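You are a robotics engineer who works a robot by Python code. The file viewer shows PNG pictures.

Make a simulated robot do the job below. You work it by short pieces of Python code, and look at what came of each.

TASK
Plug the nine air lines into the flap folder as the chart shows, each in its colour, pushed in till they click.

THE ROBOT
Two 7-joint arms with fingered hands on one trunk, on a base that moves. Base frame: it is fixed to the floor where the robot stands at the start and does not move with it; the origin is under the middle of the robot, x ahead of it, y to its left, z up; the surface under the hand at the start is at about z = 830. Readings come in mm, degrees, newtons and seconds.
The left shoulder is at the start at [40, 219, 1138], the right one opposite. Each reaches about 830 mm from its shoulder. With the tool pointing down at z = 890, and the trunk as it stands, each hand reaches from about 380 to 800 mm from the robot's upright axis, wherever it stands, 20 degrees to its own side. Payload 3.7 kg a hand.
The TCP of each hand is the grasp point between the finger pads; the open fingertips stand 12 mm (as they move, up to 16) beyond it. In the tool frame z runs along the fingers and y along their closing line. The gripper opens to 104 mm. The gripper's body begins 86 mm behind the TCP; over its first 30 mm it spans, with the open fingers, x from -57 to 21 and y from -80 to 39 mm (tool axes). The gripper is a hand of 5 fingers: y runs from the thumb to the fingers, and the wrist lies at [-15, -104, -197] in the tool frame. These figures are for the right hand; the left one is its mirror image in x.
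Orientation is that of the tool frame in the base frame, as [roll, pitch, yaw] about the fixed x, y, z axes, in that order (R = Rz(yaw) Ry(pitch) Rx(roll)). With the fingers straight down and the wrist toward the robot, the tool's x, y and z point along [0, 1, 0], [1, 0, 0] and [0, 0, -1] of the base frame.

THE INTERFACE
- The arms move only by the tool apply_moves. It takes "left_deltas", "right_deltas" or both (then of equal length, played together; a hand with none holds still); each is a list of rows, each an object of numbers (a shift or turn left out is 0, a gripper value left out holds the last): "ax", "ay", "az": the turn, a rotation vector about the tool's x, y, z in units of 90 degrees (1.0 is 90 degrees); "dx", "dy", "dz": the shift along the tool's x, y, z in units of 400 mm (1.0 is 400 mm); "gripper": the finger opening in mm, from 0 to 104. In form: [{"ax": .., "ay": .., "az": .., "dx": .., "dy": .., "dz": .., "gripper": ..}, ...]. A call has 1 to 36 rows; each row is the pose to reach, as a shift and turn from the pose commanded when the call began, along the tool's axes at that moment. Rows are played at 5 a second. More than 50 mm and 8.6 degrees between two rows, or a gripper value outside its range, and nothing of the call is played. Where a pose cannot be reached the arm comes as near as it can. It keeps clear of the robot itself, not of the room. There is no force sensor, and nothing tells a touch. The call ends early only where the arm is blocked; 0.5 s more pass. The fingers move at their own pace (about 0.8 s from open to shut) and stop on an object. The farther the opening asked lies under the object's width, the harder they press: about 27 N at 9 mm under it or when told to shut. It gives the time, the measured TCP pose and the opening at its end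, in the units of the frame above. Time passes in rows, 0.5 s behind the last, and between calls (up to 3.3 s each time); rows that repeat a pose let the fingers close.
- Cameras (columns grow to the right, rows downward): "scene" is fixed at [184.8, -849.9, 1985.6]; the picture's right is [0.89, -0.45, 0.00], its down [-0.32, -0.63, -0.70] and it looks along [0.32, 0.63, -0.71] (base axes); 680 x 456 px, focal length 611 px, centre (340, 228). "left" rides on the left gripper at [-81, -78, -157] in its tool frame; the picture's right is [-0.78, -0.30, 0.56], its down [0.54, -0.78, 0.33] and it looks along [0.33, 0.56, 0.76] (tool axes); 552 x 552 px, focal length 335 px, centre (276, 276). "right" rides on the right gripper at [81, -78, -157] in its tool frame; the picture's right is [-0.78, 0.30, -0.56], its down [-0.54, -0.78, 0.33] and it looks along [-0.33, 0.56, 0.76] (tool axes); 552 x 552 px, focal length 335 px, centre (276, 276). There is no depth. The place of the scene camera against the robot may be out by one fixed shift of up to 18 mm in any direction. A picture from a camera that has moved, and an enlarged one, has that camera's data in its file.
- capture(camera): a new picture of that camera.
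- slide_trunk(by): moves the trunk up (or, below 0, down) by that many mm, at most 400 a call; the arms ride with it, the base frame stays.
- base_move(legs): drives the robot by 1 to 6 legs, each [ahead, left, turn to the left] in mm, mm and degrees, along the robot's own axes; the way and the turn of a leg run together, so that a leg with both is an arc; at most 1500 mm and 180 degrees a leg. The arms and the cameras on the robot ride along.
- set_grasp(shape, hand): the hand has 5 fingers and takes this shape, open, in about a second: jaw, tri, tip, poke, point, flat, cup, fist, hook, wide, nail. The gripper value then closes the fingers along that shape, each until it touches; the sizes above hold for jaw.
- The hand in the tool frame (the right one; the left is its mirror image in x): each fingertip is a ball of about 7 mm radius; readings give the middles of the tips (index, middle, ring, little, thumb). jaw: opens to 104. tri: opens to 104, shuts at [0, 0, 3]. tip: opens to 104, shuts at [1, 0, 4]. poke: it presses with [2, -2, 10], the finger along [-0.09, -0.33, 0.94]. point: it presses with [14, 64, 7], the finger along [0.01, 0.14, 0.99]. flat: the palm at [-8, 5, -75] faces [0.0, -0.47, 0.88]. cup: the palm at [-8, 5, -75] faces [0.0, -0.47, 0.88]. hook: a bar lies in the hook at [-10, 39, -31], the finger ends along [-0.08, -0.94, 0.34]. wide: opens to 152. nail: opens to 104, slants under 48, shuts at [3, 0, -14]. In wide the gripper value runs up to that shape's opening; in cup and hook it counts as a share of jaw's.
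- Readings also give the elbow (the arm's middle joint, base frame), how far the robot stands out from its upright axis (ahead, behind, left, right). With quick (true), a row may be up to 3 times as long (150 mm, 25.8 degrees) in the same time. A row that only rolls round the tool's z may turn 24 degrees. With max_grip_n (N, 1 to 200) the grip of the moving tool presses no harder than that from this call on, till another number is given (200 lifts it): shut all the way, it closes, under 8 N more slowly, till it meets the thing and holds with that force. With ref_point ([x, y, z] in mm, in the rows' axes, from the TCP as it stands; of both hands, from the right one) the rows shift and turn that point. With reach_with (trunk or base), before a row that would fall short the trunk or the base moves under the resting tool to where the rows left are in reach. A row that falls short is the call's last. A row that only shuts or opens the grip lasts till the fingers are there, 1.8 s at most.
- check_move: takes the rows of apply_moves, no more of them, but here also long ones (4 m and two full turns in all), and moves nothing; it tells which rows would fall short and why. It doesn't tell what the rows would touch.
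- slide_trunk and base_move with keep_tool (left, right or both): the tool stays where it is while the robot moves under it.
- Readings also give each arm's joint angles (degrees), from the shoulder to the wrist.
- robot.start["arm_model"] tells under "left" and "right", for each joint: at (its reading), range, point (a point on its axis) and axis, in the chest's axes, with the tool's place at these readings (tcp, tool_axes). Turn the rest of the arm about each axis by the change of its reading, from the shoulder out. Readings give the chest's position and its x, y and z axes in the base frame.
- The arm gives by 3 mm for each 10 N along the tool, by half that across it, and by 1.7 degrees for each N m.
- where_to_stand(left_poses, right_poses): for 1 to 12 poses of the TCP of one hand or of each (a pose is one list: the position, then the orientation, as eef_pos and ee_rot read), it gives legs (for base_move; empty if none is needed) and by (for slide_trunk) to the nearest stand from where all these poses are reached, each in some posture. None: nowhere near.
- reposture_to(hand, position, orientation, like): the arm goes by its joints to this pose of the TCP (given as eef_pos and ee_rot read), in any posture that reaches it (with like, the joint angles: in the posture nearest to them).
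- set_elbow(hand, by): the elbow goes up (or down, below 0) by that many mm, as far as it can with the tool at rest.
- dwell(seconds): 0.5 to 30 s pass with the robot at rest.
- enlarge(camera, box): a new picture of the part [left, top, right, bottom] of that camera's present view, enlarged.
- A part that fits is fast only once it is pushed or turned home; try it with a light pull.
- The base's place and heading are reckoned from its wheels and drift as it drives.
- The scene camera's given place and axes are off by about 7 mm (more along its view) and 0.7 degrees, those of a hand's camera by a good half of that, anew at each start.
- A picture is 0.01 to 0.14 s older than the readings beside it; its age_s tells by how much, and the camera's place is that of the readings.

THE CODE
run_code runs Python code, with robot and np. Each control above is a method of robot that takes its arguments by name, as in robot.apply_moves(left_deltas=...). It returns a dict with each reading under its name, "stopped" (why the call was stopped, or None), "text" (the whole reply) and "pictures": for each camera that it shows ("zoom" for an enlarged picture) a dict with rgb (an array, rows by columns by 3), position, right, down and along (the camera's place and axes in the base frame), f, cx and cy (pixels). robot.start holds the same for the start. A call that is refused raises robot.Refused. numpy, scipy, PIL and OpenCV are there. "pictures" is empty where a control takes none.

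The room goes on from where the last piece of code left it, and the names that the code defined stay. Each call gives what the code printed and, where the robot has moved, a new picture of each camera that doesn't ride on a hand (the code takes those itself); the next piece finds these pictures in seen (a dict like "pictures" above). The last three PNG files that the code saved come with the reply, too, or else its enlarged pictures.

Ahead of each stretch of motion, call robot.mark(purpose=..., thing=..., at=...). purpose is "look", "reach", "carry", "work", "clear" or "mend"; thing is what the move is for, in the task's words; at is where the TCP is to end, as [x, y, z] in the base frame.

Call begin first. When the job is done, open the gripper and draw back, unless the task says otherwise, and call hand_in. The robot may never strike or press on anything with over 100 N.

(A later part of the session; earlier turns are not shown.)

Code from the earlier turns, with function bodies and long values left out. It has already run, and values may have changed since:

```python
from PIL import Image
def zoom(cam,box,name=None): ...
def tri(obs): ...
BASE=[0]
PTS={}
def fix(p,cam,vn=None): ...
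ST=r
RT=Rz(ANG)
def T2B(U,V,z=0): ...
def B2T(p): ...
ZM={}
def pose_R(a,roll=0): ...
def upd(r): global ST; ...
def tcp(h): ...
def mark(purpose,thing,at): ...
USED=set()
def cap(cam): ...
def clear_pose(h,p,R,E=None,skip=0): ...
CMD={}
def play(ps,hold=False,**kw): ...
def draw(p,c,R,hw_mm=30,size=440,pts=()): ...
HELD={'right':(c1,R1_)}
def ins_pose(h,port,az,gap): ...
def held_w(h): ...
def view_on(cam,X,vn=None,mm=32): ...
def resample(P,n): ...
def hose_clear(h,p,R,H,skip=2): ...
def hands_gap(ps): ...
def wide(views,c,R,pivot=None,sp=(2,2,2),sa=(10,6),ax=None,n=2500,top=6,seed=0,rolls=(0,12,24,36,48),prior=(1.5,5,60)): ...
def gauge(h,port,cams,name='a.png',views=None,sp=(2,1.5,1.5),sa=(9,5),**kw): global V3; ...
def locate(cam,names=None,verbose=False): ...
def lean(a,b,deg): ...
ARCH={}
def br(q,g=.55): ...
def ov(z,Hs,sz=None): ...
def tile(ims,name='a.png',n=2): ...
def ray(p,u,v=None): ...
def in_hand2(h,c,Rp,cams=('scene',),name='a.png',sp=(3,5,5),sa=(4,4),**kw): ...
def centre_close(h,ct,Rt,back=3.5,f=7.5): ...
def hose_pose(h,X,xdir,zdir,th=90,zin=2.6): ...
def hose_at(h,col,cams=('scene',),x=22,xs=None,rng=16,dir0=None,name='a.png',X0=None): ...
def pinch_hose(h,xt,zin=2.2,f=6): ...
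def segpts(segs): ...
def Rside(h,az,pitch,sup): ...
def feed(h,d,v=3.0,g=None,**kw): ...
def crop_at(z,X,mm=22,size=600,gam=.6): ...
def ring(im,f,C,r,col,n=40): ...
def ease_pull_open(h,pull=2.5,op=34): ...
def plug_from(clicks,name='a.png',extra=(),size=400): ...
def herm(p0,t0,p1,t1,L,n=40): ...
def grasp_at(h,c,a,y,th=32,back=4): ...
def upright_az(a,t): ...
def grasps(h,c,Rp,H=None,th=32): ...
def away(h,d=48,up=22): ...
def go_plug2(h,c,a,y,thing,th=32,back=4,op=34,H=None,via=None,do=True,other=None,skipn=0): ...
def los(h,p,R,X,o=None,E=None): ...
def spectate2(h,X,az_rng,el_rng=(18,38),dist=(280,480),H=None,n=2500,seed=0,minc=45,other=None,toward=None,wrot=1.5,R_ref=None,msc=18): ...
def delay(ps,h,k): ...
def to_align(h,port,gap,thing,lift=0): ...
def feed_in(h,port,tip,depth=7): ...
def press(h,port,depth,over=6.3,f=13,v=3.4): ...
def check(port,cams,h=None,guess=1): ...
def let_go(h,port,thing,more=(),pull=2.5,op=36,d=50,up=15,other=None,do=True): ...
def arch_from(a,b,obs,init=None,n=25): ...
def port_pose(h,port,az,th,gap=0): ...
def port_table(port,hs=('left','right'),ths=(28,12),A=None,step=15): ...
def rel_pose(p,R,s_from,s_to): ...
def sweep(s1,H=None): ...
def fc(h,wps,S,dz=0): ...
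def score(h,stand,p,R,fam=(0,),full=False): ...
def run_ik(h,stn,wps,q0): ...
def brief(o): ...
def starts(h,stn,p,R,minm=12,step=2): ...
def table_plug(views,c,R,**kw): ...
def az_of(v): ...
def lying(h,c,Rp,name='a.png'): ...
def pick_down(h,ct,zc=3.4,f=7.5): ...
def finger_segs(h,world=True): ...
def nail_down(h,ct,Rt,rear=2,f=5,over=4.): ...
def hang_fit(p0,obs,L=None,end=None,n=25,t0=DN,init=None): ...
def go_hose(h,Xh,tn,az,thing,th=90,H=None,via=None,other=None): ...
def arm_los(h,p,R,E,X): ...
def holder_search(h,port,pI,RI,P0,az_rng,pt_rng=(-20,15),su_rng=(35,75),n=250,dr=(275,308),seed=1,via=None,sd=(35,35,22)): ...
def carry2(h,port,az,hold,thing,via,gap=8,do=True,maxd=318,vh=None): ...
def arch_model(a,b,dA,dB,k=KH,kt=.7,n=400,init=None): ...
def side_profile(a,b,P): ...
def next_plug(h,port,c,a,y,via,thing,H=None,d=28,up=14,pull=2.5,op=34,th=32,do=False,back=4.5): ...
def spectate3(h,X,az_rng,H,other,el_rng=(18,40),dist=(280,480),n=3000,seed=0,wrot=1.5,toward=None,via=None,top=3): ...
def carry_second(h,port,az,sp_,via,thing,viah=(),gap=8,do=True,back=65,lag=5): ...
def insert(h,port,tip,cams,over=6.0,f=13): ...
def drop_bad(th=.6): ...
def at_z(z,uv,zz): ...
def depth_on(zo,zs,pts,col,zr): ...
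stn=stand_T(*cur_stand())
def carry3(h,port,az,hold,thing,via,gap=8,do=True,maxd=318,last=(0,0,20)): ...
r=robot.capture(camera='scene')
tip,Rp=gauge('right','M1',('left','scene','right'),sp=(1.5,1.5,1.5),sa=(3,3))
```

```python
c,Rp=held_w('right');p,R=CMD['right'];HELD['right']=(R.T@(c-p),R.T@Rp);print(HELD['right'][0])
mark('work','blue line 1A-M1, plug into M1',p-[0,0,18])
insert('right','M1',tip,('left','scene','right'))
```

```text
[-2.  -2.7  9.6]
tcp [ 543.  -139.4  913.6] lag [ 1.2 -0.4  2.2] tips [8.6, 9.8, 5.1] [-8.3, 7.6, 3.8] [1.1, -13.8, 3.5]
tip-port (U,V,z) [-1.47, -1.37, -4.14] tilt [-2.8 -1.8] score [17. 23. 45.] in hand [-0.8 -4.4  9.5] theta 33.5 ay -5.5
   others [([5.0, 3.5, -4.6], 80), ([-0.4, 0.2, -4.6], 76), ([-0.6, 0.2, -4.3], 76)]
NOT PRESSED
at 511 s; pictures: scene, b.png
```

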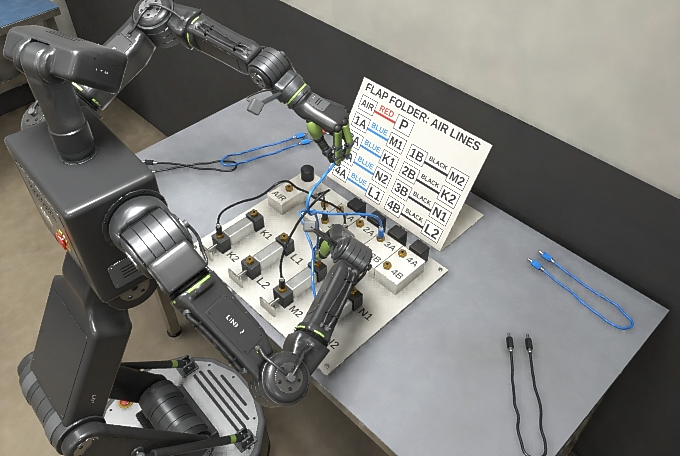

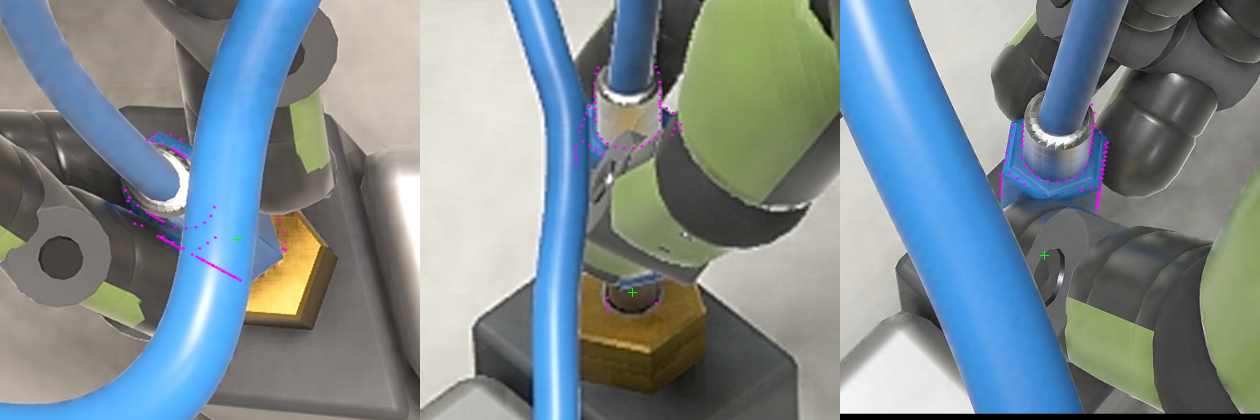

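```python
press('right','M1',4.6,over=6.0,f=13);g=check('M1',('left','scene','right'),'right');print(g)
```

```text
tcp [ 543.6 -140.3  902. ] lag [ 2.9 -3.2  6. ] tips [9.8, 8.8, 5.4] [-9.0, 6.0, 3.0] [1.4, -13.0, 2.9]
M1 gap -0.06 tilt [-2.2 -1.8] score [21. 30. 22.] [np.float64(0.3), np.float64(2.4)]
-0.06395410133995938
at 513 s; pictures: scene, a.png
```

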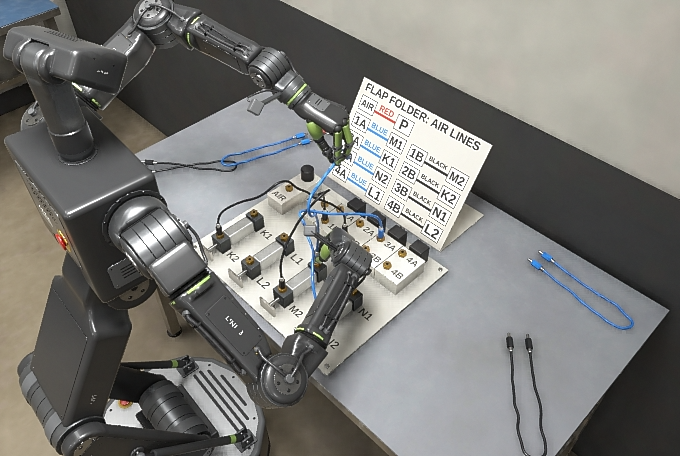

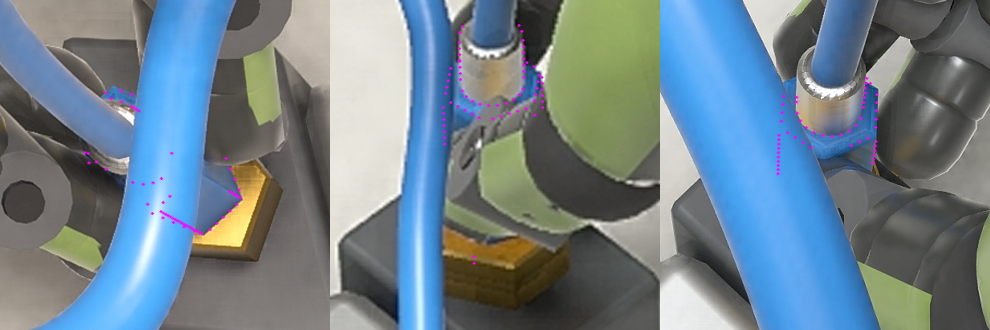

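```python
USED.add('M1')
l=cap('left');s=cap('scene');r_=cap('right')
zs=zoom('scene',[290,120,400,194]);zl=zoom('left',[170,420,300,550])
tile([br(l,.8),br(zl,.8),br(zs,.8),br(r_,.8)],'a.png',2);print(np.asarray(zs['rgb']).shape,np.asarray(zl['rgb']).shape)
```

```text
(456, 680, 3) (552, 552, 3)
at 513 s; pictures: a.png
```

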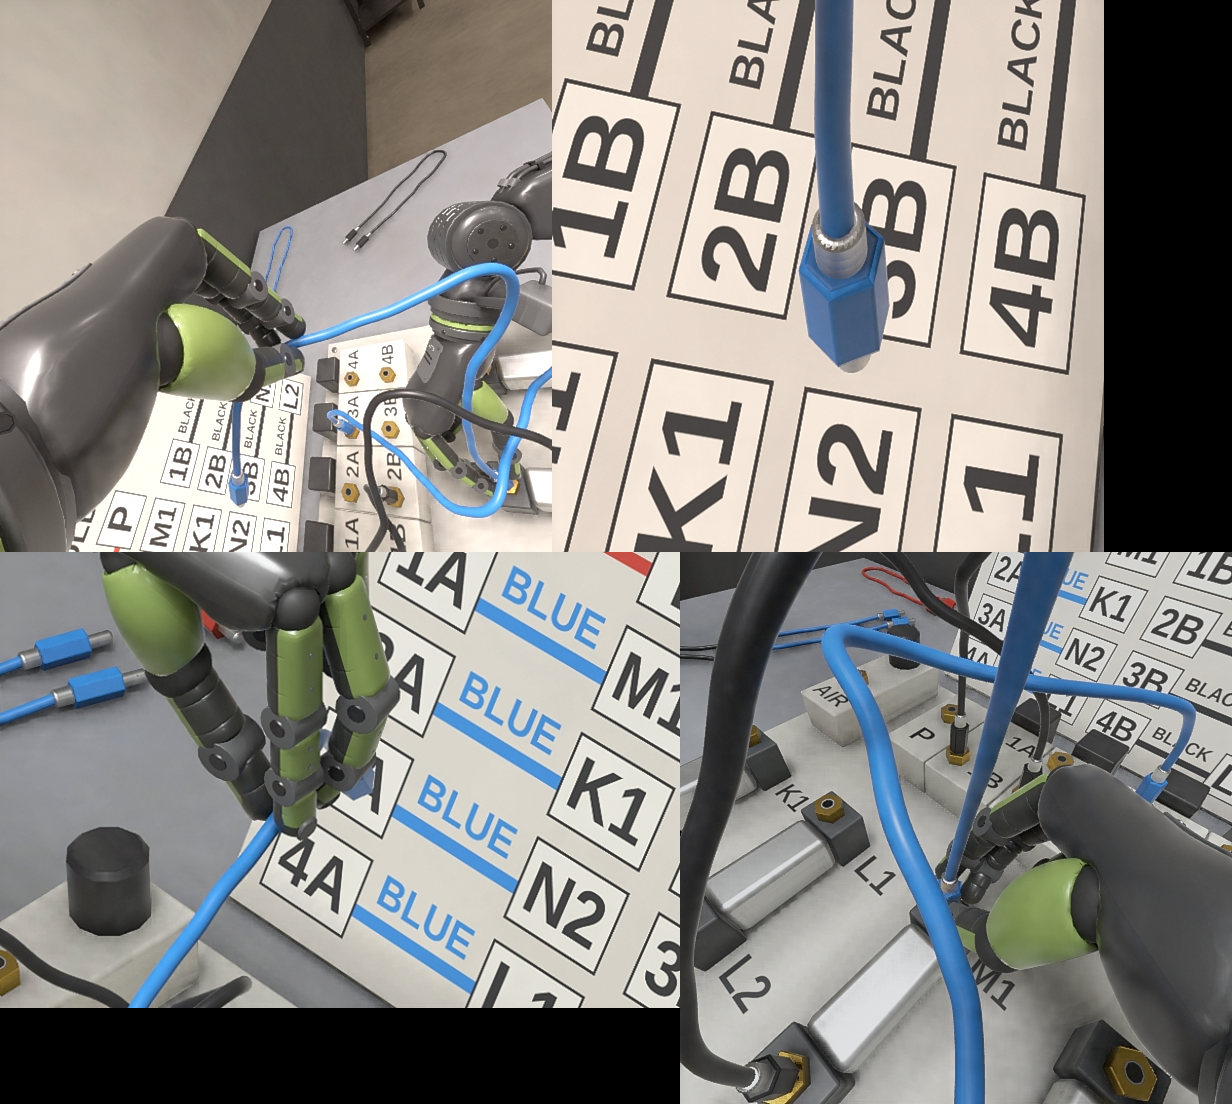

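```python
vn=locate('left');fl=fix(dict(zl,base=BASE[0]),'left',vn);fs_=fix(dict(zs,base=BASE[0]),'scene')
Bc,e=tri([(fl,291,300),(fs_,355,226)]);print(B2T(Bc),e,np.linalg.norm(Bc-tcp('left')[0]),(Bc-fl['position'])@fl['along'])
v=view_on('left',Bc,vn);best=[]
o,d=ray(fl,291,300);d/=np.linalg.norm(d);D0=np.linalg.norm(Bc-o)
o2,d2=ray(fl,286,238);d2/=np.linalg.norm(d2)
for k in (8,13,17):
    a=Bc-(o2+d2*(D0-k));a/=np.linalg.norm(a)
    f=wide([v],Bc,pose_R(a),sp=(3,3,3),sa=(7,7),n=2000,prior=(8,10,60))[0];print(B2T(f[0]),B2T(f[1][:,0]).round(2).tolist(),np.round(f[2]),f[3]);best.append(f)
f=max(best,key=lambda f:sum(f[2]));cB,RB=f[:2];vs_=view_on('scene',cB)
tile([draw(v,cB+f[3][0],RB,size=450),draw(vs_,cB,RB,size=450)],'a.png',2)
```

```text
[ 688.   -88.1 1091.6] [0.4, 0.4] 150.15946549590112 261.8090491808715
[ 682.   -89.9 1098.5] [0.54, 0.35, -0.76] [90.] [[-0. -0.  0.]]
[ 682.2  -89.6 1098.2] [0.55, 0.33, -0.76] [100.] [[-0. -0.  0.]]
[ 682.1  -89.6 1098.3] [0.55, 0.33, -0.76] [100.] [[-0. -0.  0.]]
at 513 s; pictures: a.png
```

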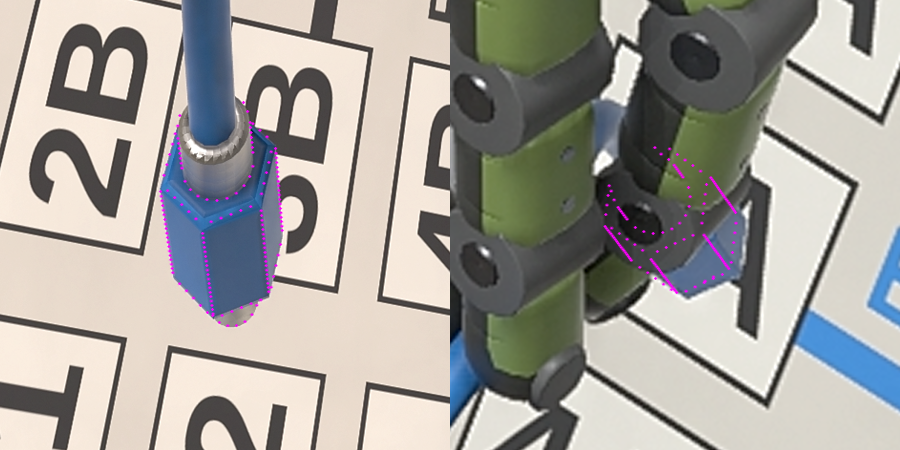

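```python
pL,RL=tcp('left');pin=pL+RL[:,2]*2.2;fl0=fix(l,'left',vn);fs0=fix(s,'scene')
H1=hang_fit(PTS['M1']+[0,0,36],[(fl0,[(490,470),(468,430),(470,380),(490,340),(515,300),(510,275),(480,270),(420,295),(350,325),(300,341)]),(fs0,[(312,245),(308,222),(309,200),(318,183),(335,163)])],L=340,end=pin,init=np.array([PTS['M1']+[0,0,36],T2B(520,-150,1020),T2B(505,-180,1130),pin]))
col=cB-RB[:,0]*23
H2=herm(pin,RL[:,0],col,RB[:,0],12) if False else np.array([(1-u)**2*pin+2*u*(1-u)*(pin+RL[:,0]*62)+u*u*col for u in np.linspace(0,1,15)])
H=np.vstack([resample(H1,70),H2])
ys=grasps('right',cB,RB,H)
tile([ov(fl0,[H]),ov(fs0,[H])],'a.png',2)
port_table('1A',hs=('right',),ths=(28,14),step=15)
```

```text
cost 105 [[533, -133, 932], [529, -129, 962], [528, -126, 992], [525, -127, 1022], [523, -132, 1052], [518, -146, 1078], [506, -159, 1102], [488, -171, 1123], [475, -183, 1147], [498, -180, 1163], [525, -170, 1169], [554, -162, 1172], [583, -156, 1178]]
0 az -175 reach 28 hands 11 hose (12, 8) room 168 {}
1 az 125 reach 51 hands 28 hose (12, 8) room 161 {}
2 az 65 reach 20 hands 22 hose (-49, 18) room 148 {'r:1B': (-4, 17)}
3 az 5 reach 18 hands -18 hose (12, 8) room 139 {'r:2B': (35, 17), 'r:1B': (-10, 14)}
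4 az -55 reach 18 hands -56 hose (12, 8) room 161 {'r:1B': (31, 3)}
5 az -115 reach 21 hands 14 hose (12, 8) room 167 {}
1A right 28 -15:-6!0 0:-18!-5 15:-14!4 30:-25!4 45:-57!11 60:-38!7 75:-53!5 90:-35!9 105:1 120:11 135:27 150:41 165:45 180:47 195:44 210:39
1A right 14 -15:-12!3 0:-6!0 15:4!7 30:0 45:-10 60:-23!11 75:-17!7 90:-38!7 105:-28!12 120:0 135:24 150:17 165:27 180:46 195:42 210:34
at 513 s; pictures: a.png
```

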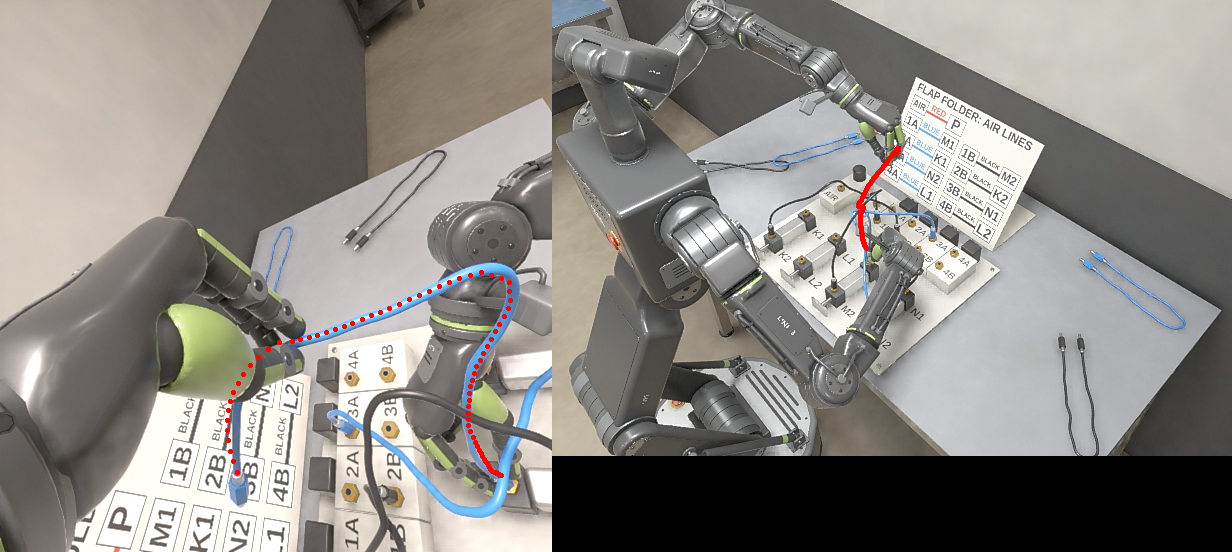

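```python
pg,Rg,t=grasp_at('right',cB,RB[:,0],ys[1],32,4.5);print(B2T(pg),B2T(t).round(2),B2T(pg-t*45))
via=[(T2B(585,-215,945),.05),(T2B(620,-240,1030),.4),(T2B(675,-190,1085),.9)]
ps=next_plug('right','M1',cB,RB[:,0],ys[1],via,'blue line 1A-M1, plug for 1A',H=H,do=False)
print([hands_gap({'right':[p]}) for p in ps['right']])
```

```text
[ 679.   -93.3 1103.9] [-0.6  0.8 -0.1] [ 704.2 -130.6 1105.9]
right 24 rows {'table': 78, 'board': 29, 'chart': 208, 'wall': 320, 'plugs': 54} arm 84 q [ 37.  34. -13.  93.  99. -62. -25.] elbow [ 337. -323. 1022.] margin 36 max j2 52
hands 23 pre [ 704. -131. 1106.] {} [18, 20, 26, 43, 65, 79, 93, 108, 108, 87, 68, 53, 44, 42, 32, 21, 15, 11]
[125, 122, 121, 121, 121, 121, 122, 122, 120, 118, 117, 120, 121, 112, 102, 90, 80, 70, 44, 31, 23, 25, 30, 28]
at 513 s; pictures: scene
```

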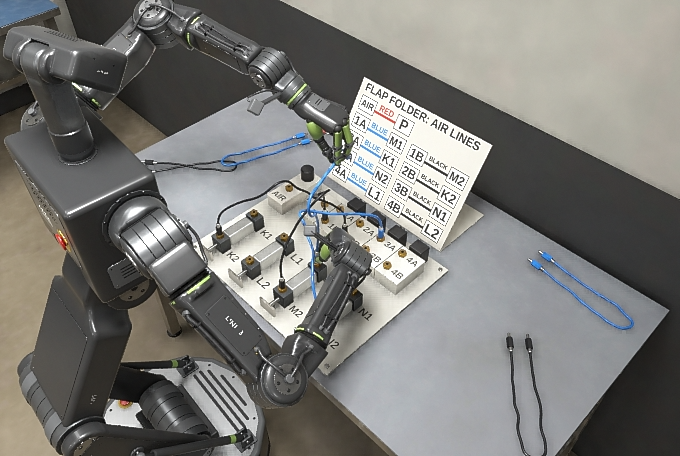

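```python
mark('reach','blue line 1A-M1, plug for 1A',ps['right'][-1][0]);play(ps)
check('M1',('scene','left'));Image.open('a.png').save('b.png')
ct,Rt=in_hand2('right',cB,RB,cams=('left',))
```

```text
right t 519.0 tcp [ 678.3  -94.1 1104.6] gap 33.9 q [ 37.  34. -11.  94.  99. -62. -24.] elbow [ 334.3 -320.9 1022.3] chest z 1221.9
   err [-0.7 -0.7  0.7] [-0.   0.2 -0. ]
M1 gap -0.42 tilt [-0.9  0.7] score [68. 39.] [np.float64(-0.4), np.float64(-0.7)]
in hand [-3.7  0.3  9.1] theta 32.0 ay 0.2 | pinch is back 7.1 off-axis -0.1 side 0.3 score [90. 98.] off [[-0.0, -0.0, 0.0], [0.2, 0.9, -0.4]]
    {'index': [-11.4, -8.3, 22.8], 'middle': [-2.0, 7.0, 24.0], 'thumb': [-7.7, 0.0, -25.6]}
at 519 s; pictures: scene, b.png, a.png
```

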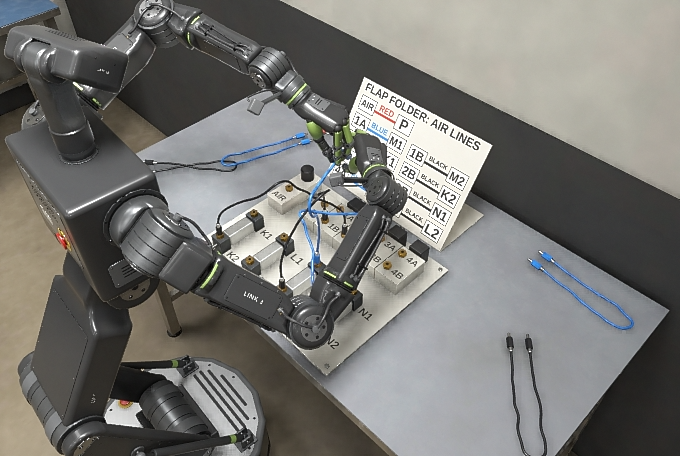

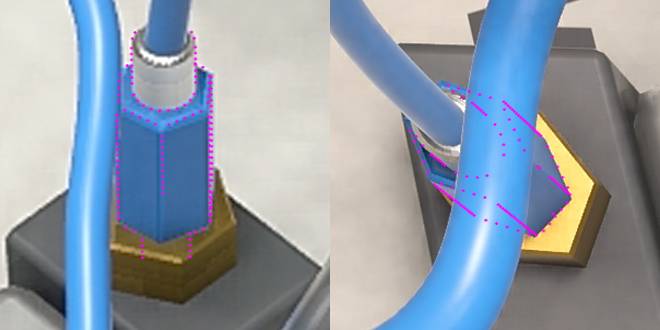

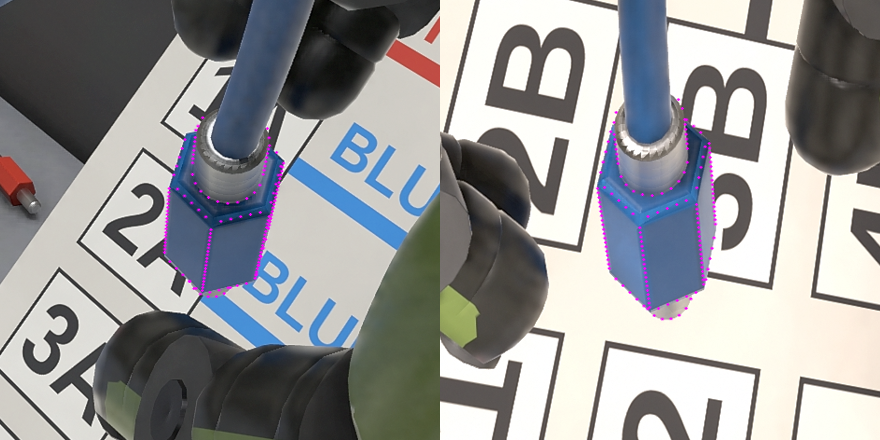

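```python
mark('reach','blue line 1A-M1, plug for 1A',tcp('right')[0])
c,Rp=centre_close('right',ct,Rt,back=4.5)
ct,Rt=in_hand2('right',c,Rp,cams=('left',));HELD['right']=(ct,Rt)
for az in range(130,200,10):
    pI,RI=ins_pose('right','1A',az,8);p2,R2=ins_pose('right','1A',az,-14)
    o=run_ik('right',stn,[(pI+[0,0,60],RI),(pI,RI)],ST['right_joint angles']);E=T2B(*o[-1][4])
    print(az,{k:(hose_clear('right',pI,RI,B,0)[0],hose_clear('right',p2,R2,B,0)[0]) for k,B in ARCH.items()},clear_pose('right',p2,R2,skip=2),brief(o),'los',arm_los('right',pI,RI,E,PTS['1A']+[0,0,10]))
```

```text
right t 520.7 tcp [ 679.6  -93.9 1103.5] gap 5.5 q [ 37.  34. -12.  93.  99. -62. -24.] elbow [ 334.9 -318.3 1023.2] chest z 1221.9
[10.0, 10.4, 4.2] [-7.7, 11.1, 4.1] [0.2, -13.2, 4.0]
in hand [-2.   0.5  8.4] theta 27.4 ay -1.0 | pinch is back 5.7 off-axis -0.7 side 0.5 score [38. 47.] off [[0.0, -0.0, -0.0], [0.0, 0.7, 0.2]]
    {'index': [-9.5, -8.7, 9.9], 'middle': [-1.4, 7.0, 10.6], 'thumb': [-4.7, 0.1, -13.7]}
130 {'3A': (38, 22), '2B': (32, 28), '1B': (34, 29)} {'table': 88, 'board': 28, 'chart': 80, 'wall': 288, 'plugs': 32} [34,35,E1078] [23,37,E1056] los -9
140 {'3A': (49, 34), '2B': (39, 35), '1B': (36, 38)} {'table': 88, 'board': 28, 'chart': 76, 'wall': 280, 'plugs': 37} [33,29,E1095] [19,30,E1075] los -15
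150 {'3A': (62, 48), '2B': (48, 44), '1B': (39, 42)} {'table': 88, 'board': 28, 'chart': 73, 'wall': 261, 'plugs': 43} [33,23,E1120] [14,24,E1103] los -31
160 {'3A': (72, 62), '2B': (54, 53), '1B': (41, 44)} {'table': 88, 'board': 28, 'chart': 72, 'wall': 237, 'plugs': 48} [33,17,E1161] [5,1 ERR,E1167] los 7
170 {'3A': (78, 77), '2B': (60, 58), '1B': (44, 46)} {'table': 88, 'board': 28, 'chart': 73, 'wall': 214, 'plugs': 53} [33,1 ERR,E1196] [0,1 ERR,E1168] los 9
180 {'3A': (85, 84), '2B': (65, 64), '1B': (44, 47)} {'table': 88, 'board': 28, 'chart': 57, 'wall': 195, 'plugs': 50} [33,5 ERR,E1166] [5,8 ERR,E1143] los -2
190 {'3A': (93, 92), '2B': (70, 70), '1B': (42, 45)} {'table': 88, 'board': 28, 'chart': 43, 'wall': 178, 'plugs': 45} [33,2 ERR,E1172] [4,3 ERR,E1149] los 8
at 521 s; pictures: scene, a.png
```

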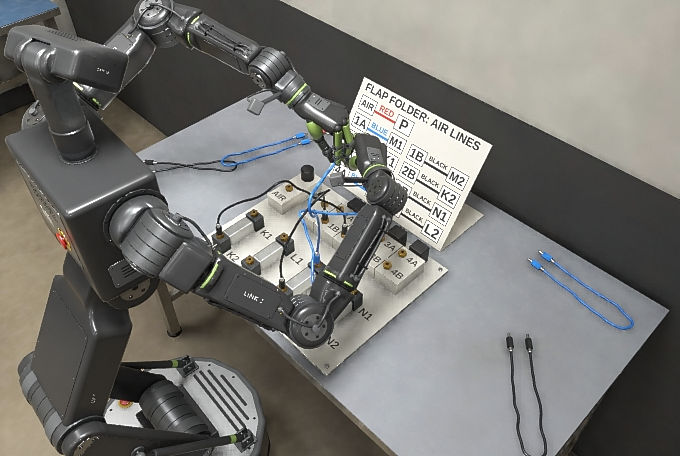

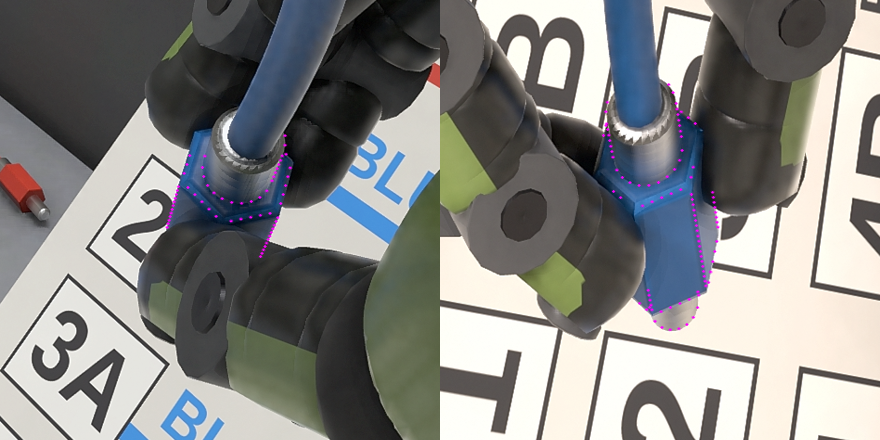

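```python
pI,RI=ins_pose('right','1A',138,8);X=PTS['1A']+[0,0,6]
Hs=np.vstack(list(ARCH.values())+[lean('M1','1A',0)])
q0,Q0=tcp('left');viaL=[(q0-Q0[:,2]*65,Q0)]
sp_=spectate3('left',X,(90,175),Hs,(pI,RI),el_rng=(18,42),via=viaL,top=4)
```

```text
spectator [ 629.   -7. 1076.] uv [431. 496.] az,el,dist (145, 38, 349) turn 35 [6,27,E1381] [39,30,E1139] los 129
spectator [ 587.    2. 1058.] uv [387. 497.] az,el,dist (147, 30, 366) turn 39 [6,27,E1381] [42,23,E1096] los 131
spectator [ 656.    4. 1007.] uv [420. 431.] az,el,dist (144, 23, 286) turn 44 [6,27,E1381] [35,32,E1027] los 98
spectator [ 626.   12. 1018.] uv [411. 434.] az,el,dist (146, 23, 318) turn 43 [6,27,E1381] [39,26,E1049] los 112
at 521 s; pictures: none, as the robot has not moved
```

```python
ps=carry_second('right','1A',138,sp_,[(T2B(705,-62,1030),.7)],'blue line 1A-M1, plug for 1A',viah=[(T2B(590,-40,1215),.5)],do=False)
print([hose_clear('left',p,R,lean('M1','1A',0),0)[0] for p,R,_ in ps['left']]);print((lean('M1','1A',0)[::8]@RT).round())
print([hands_gap({'right':[a],'left':[b]}) for a,b in zip(ps['right'],ps['left'])])
```

```text
left 22 rows {'table': 235, 'board': 182, 'chart': 277, 'wall': 412, 'plugs': 151} arm 230 q [ 69.  40. -82. 113.  17. -11.  42.] elbow [ 456.  472. 1135.] margin 24 max j2 41
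right 22 rows {'table': 110, 'board': 50, 'chart': 87, 'wall': 282, 'plugs': 41} arm 83 q [ 57.  19. -39.  53.  85. -80. -29.] elbow [ 432. -246. 1070.] margin 31 max j2 33
29 {'r:2B': (38, 6), 'r:1B': (36, 1)} {'3A': 125, '2B': 90, '1B': 55}
[49, 50, 56, 71, 91, 96, 89, 82, 81, 78, 74, 69, 66, 63, 60, 59, 58, 57, 54, 52, 51, 50]
[[ 538. -136.  918.]
 [ 555. -127. 1052.]
 [ 599. -103. 1132.]
 [ 653.  -74. 1127.]
 [ 695.  -51. 1037.]]
[29, 31, 34, 42, 54, 58, 60, 66, 74, 75, 71, 67, 66, 70, 73, 75, 74, 71, 69, 66, 63, 63]
at 521 s; pictures: scene
```

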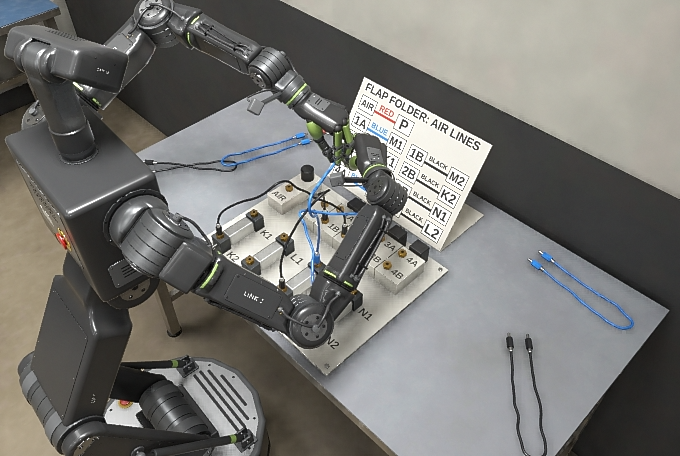

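```python
mark('carry','blue line 1A-M1, plug for 1A',pI);play(ps);print(ST['right_fingertips'][0],ST['right_fingertips'][4])
l=cap('left');r_=cap('right');tile([br(l,.8),br(r_,.8)],'b.png',2)
tip,Rp=gauge('right','1A',('left','right'),sp=(2.5,2.5,2.5),sa=(12,7))
```

```text
left t 527.0 tcp [ 627.6   -7.6 1077.1] gap 40.6 q [ 70.  40. -82. 114.  18. -12.  41.] elbow [ 460.9  472.9 1138. ] chest z 1221.2
   err [-1.8 -0.8  0.6] [ 0.3  0.1 -0.3]
right t 527.0 tcp [711.9 -44.5 925.8] gap 5.9 q [ 57.  20. -40.  54.  86. -79. -30.] elbow [ 431.2 -248.2 1071.3] chest z 1221.2
   err [2.7 1.5 0.2] [ 0.4 -0.3  0.1]
[10.0, 10.4, 4.2] [1.3, -10.1, 2.7]
tip-port (U,V,z) [-3.28, 7.43, 8.29] tilt [-11.3  10.8] score [70. 44.] in hand [-1.5  0.6  9.8] theta 11.5 ay -0.4
   others [([-3.3, 7.4, 8.3], 114), ([-3.3, 7.4, 8.3], 114), ([-3.3, 7.4, 8.3], 114)]
at 527 s; pictures: scene, b.png, a.png
```

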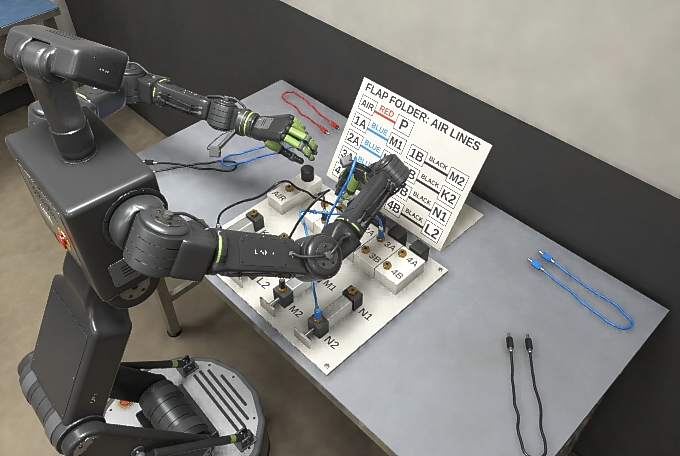

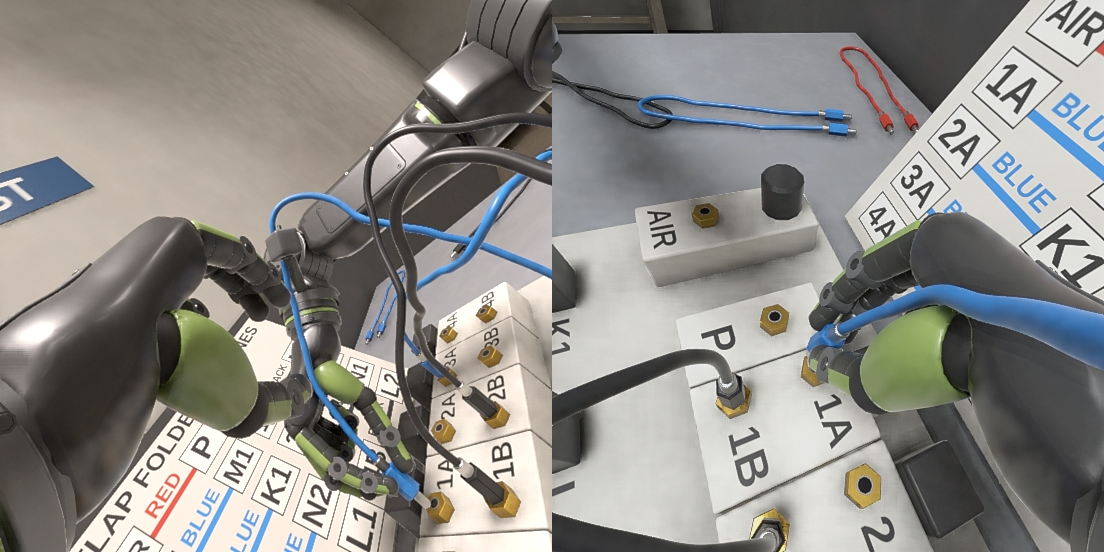

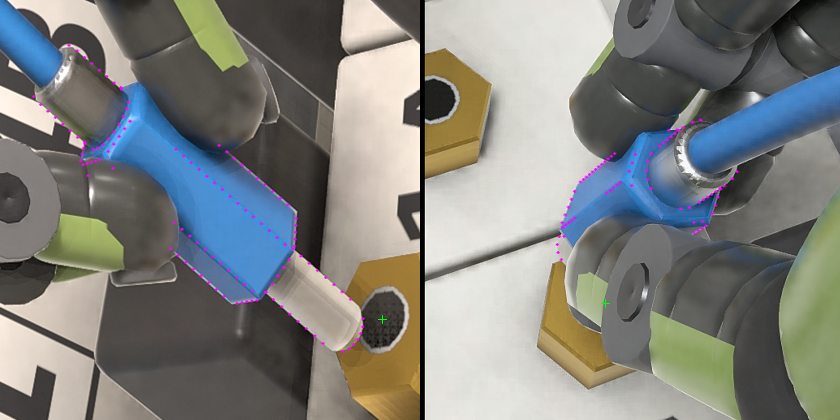

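```python
to_align('right','1A',4,'blue line 1A-M1, plug into 1A')
tip,Rp=gauge('right','1A',('left','right'),sp=(1.5,1.5,1.5),sa=(7,4))
```

```text
right 4 rows {'table': 108, 'board': 50, 'chart': 90, 'wall': 283, 'plugs': 36} arm 77 q [ 54.  25. -44.  72.  74. -73. -22.] elbow [ 415. -271. 1060.] margin 37 max j2 24
22 {'r:2B': (34, 6), 'r:1B': (29, 19)}
right t 528.2 tcp [705.7 -45.4 921.2] gap 5.9 q [ 54.  25. -44.  72.  74. -73. -22.] elbow [ 409.3 -271.4 1062.6] chest z 1221.2
   err [-2.2 -0.4 -1.9] [-0.4  0.2  0. ]
tip-port (U,V,z) [-1.46, 0.14, 3.87] tilt [-0.7 -0.2] score [64. 45.] in hand [-1.5  1.9  8. ] theta 11.1 ay -0.6
   others [([-1.5, 0.1, 3.9], 109), ([-1.5, 0.1, 3.9], 109), ([-1.5, 0.1, 3.9], 104)]
at 528 s; pictures: scene, a.png
```

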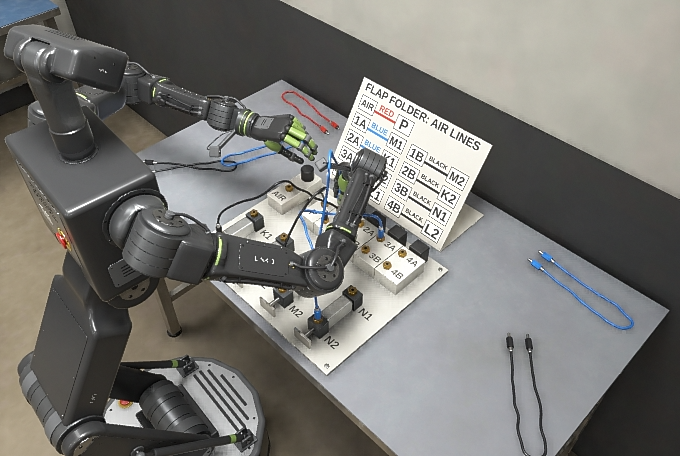

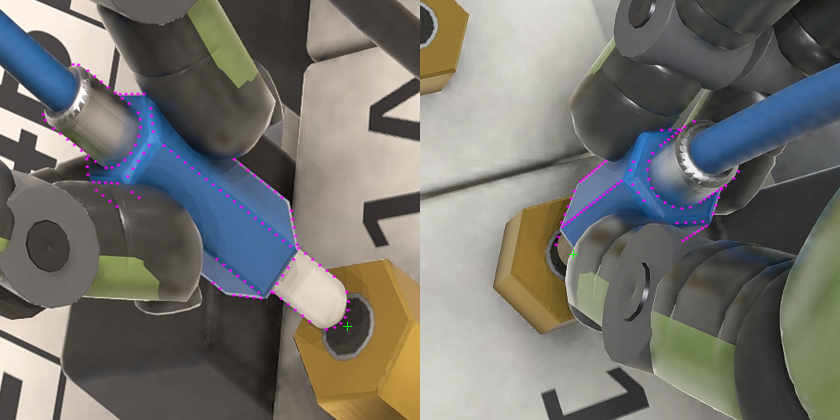

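```python
mark('work','blue line 1A-M1, plug into 1A',CMD['right'][0]-[0,0,18])
insert('right','1A',tip,('left','right'))
```

```text
tcp [707.6 -44.9 912.8] lag [-1.7  0.3  0.6] tips [10.0, 10.4, 4.2] [-9.3, 10.8, 4.2] [1.3, -10.1, 2.7]
tip-port (U,V,z) [-0.1, 0.22, -3.88] tilt [-1.6 -0.5] score [58. 44.] in hand [-1.5  1.5  7.3] theta 10.6 ay -1.5
   others [([-0.1, 0.2, -3.9], 102), ([-0.1, 0.2, -3.9], 102), ([-0.2, 0.2, -3.9], 100)]
tcp [708.1 -44.6 905.4] lag [-0.1 -0.   9.3] tips [9.1, 8.3, 2.8] [-7.5, 11.0, 3.7] [-0.6, -10.6, 3.4]
1A gap 3.75 tilt [-2.3 -1.6] score [48. 40.] [np.float64(3.8), np.float64(3.7)]
at 531 s; pictures: scene, b.png, a.png
```

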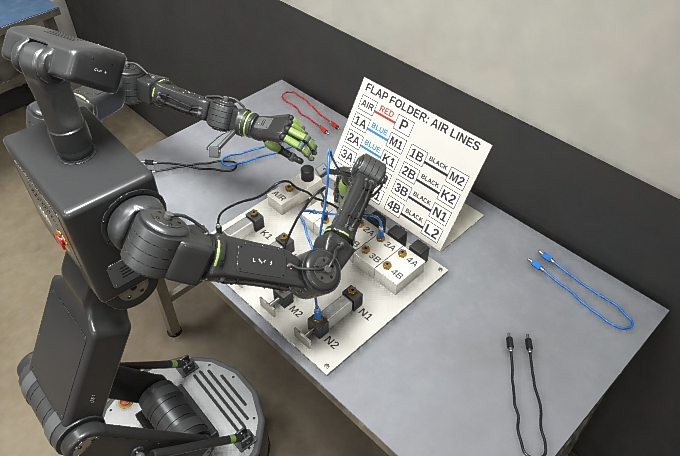

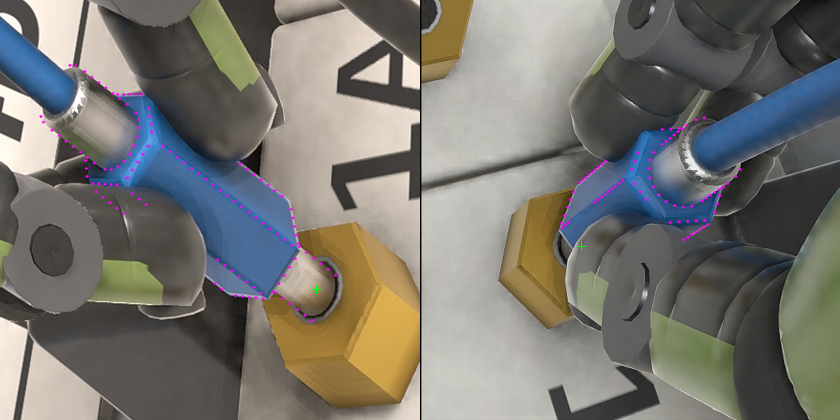

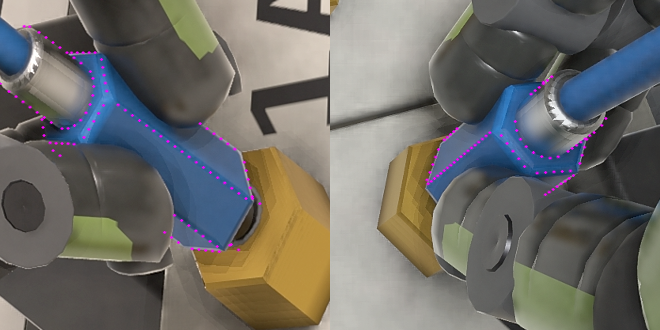

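```python
feed('right',T2B(-1.9,-1.3,0),v=3);check('1A',('left','right'),'right')
```

```text
tcp [709.  -44.6 902.1] lag [2.7 1.3 6. ] rot [ 0.1 -0.1 -0.1] tips [9.1, 8.3, 2.8] [-7.5, 11.0, 3.7] [-0.6, -10.6, 3.4]
1A gap -0.13 tilt [-1.3 -1.2] score [42. 39.] [np.float64(-0.1), np.float64(-0.2)]
at 531 s; pictures: scene, a.png
```

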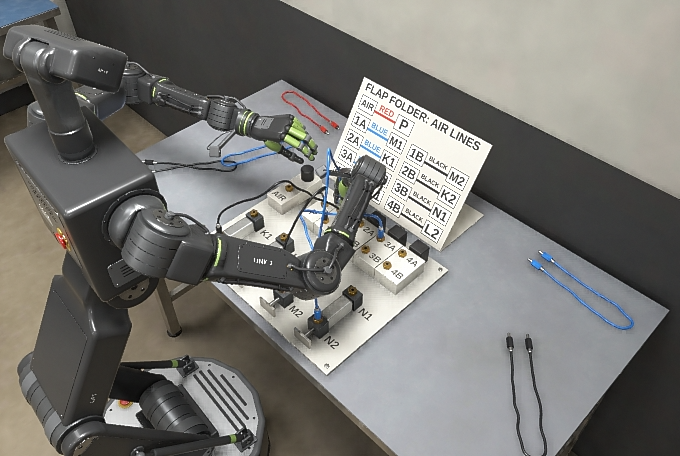

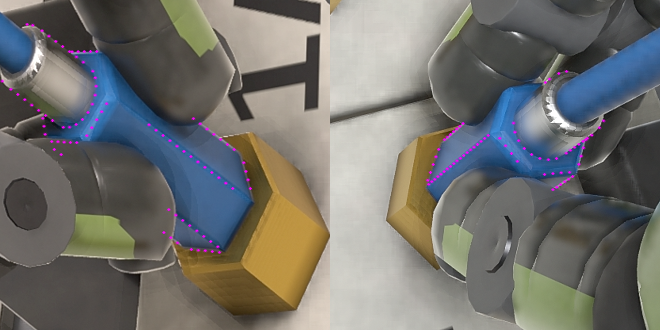

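```python
USED.add('1A')
l=cap('left');r_=cap('right');zs=zoom('scene',[250,120,430,240]);zl=zoom('left',[230,150,430,350])
tile([br(l,.8),br(zl,.8),br(zs,.8),br(r_,.8)],'a.png',2)
p,R=tcp('right');print('cam',B2T(p+R@[81,-78,-157]),'wrist',B2T(p+R@ZM['right']['wt']))
```

```text
cam [ 621.1  -75.2 1071.3] wrist [ 682.5 -161.  1091.3]
at 531 s; pictures: a.png
```

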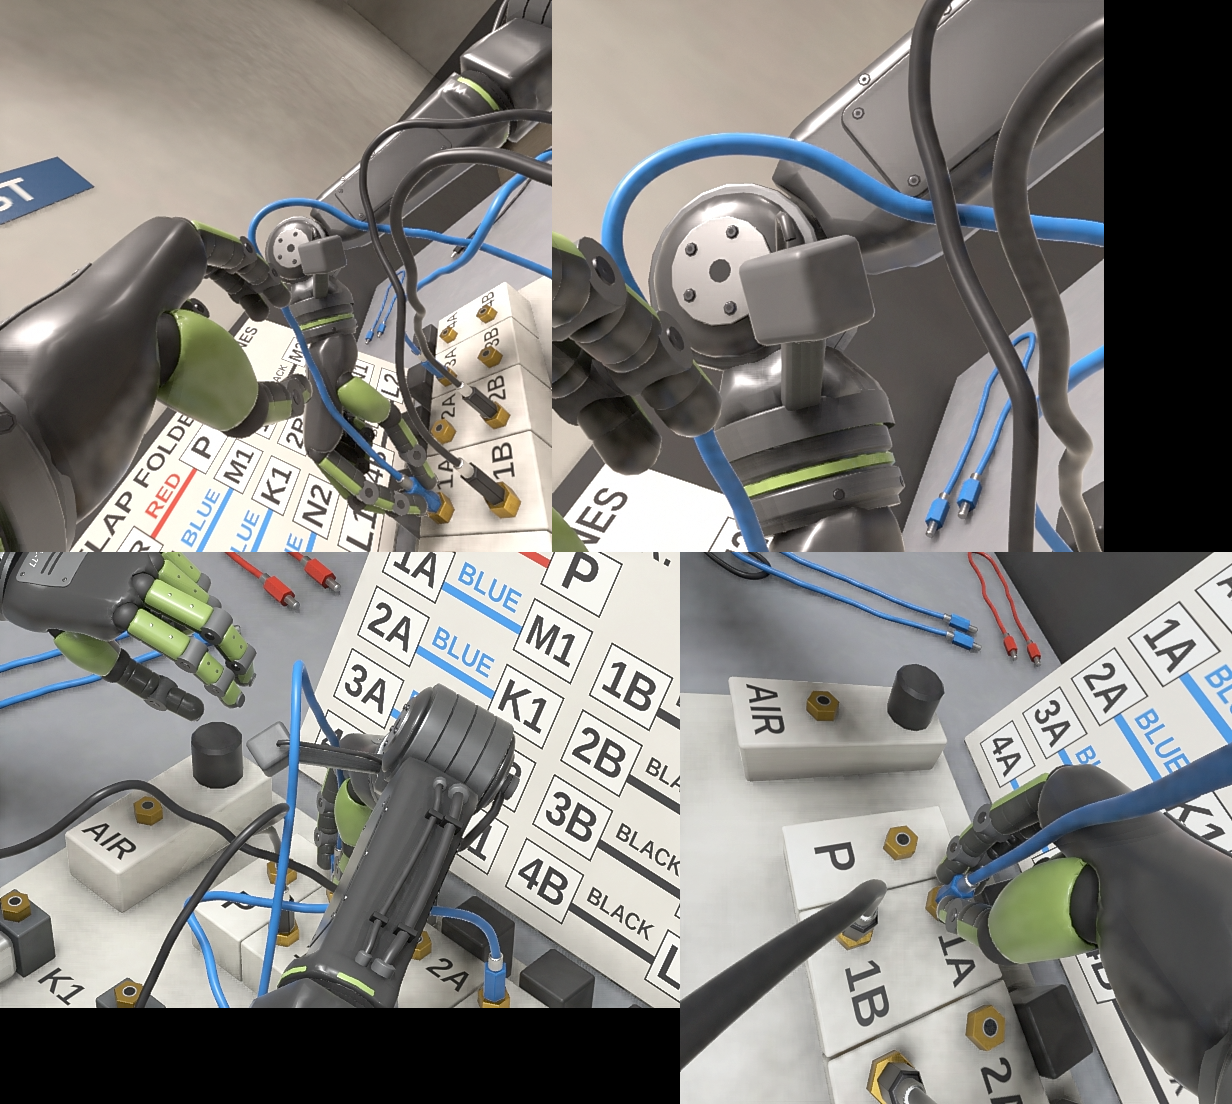

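```python
vn=locate('left');fl0=fix(l,'left',vn);fs_=fix(dict(zs,base=BASE[0]),'scene');fr0=fix(r_,'right',locate('right'))
ARCH['1A']=arch_from('M1','1A',[(fl0,[(550,272),(480,250),(400,230),(360,220),(320,205),(290,200),(262,212),(253,240),(265,280),(290,320),(318,385),(355,435),(395,470)]),(fs_,[(262,440),(272,380),(285,290),(295,200),(299,112),(312,150),(335,195)]),(fr0,[(300,318),(370,272),(450,240),(550,210)])])
tile([ov(fl0,[ARCH['1A']]),ov(fs_,[ARCH['1A']])],'a.png',2)
print(hose_clear('right',p,R,ARCH['1A'],2))
```

```text
M1 1A cost [50, 50, 50] [[545, -137, 959], [559, -133, 998], [575, -126, 1035], [590, -119, 1073], [603, -112, 1112], [625, -91, 1137], [650, -70, 1114], [667, -65, 1076], [685, -58, 1039], [697, -49, 1000], [704, -44, 960]]
(5, 8)
at 531 s; pictures: a.png
```

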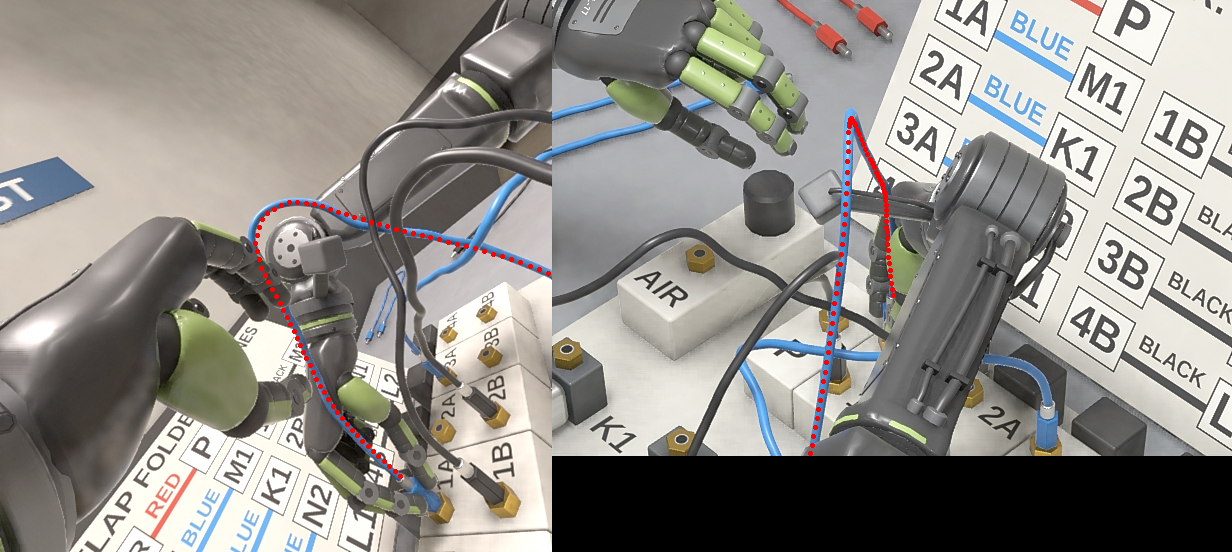

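```python
import linecache
ks=sorted([k for k in linecache.cache if k.startswith('code')],key=lambda k:int(k[4:]));print(len(ks),ks[-3:])
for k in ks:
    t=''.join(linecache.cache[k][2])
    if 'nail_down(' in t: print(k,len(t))
```

```text
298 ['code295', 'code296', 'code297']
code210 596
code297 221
at 531 s; pictures: none, as the robot has not moved
```

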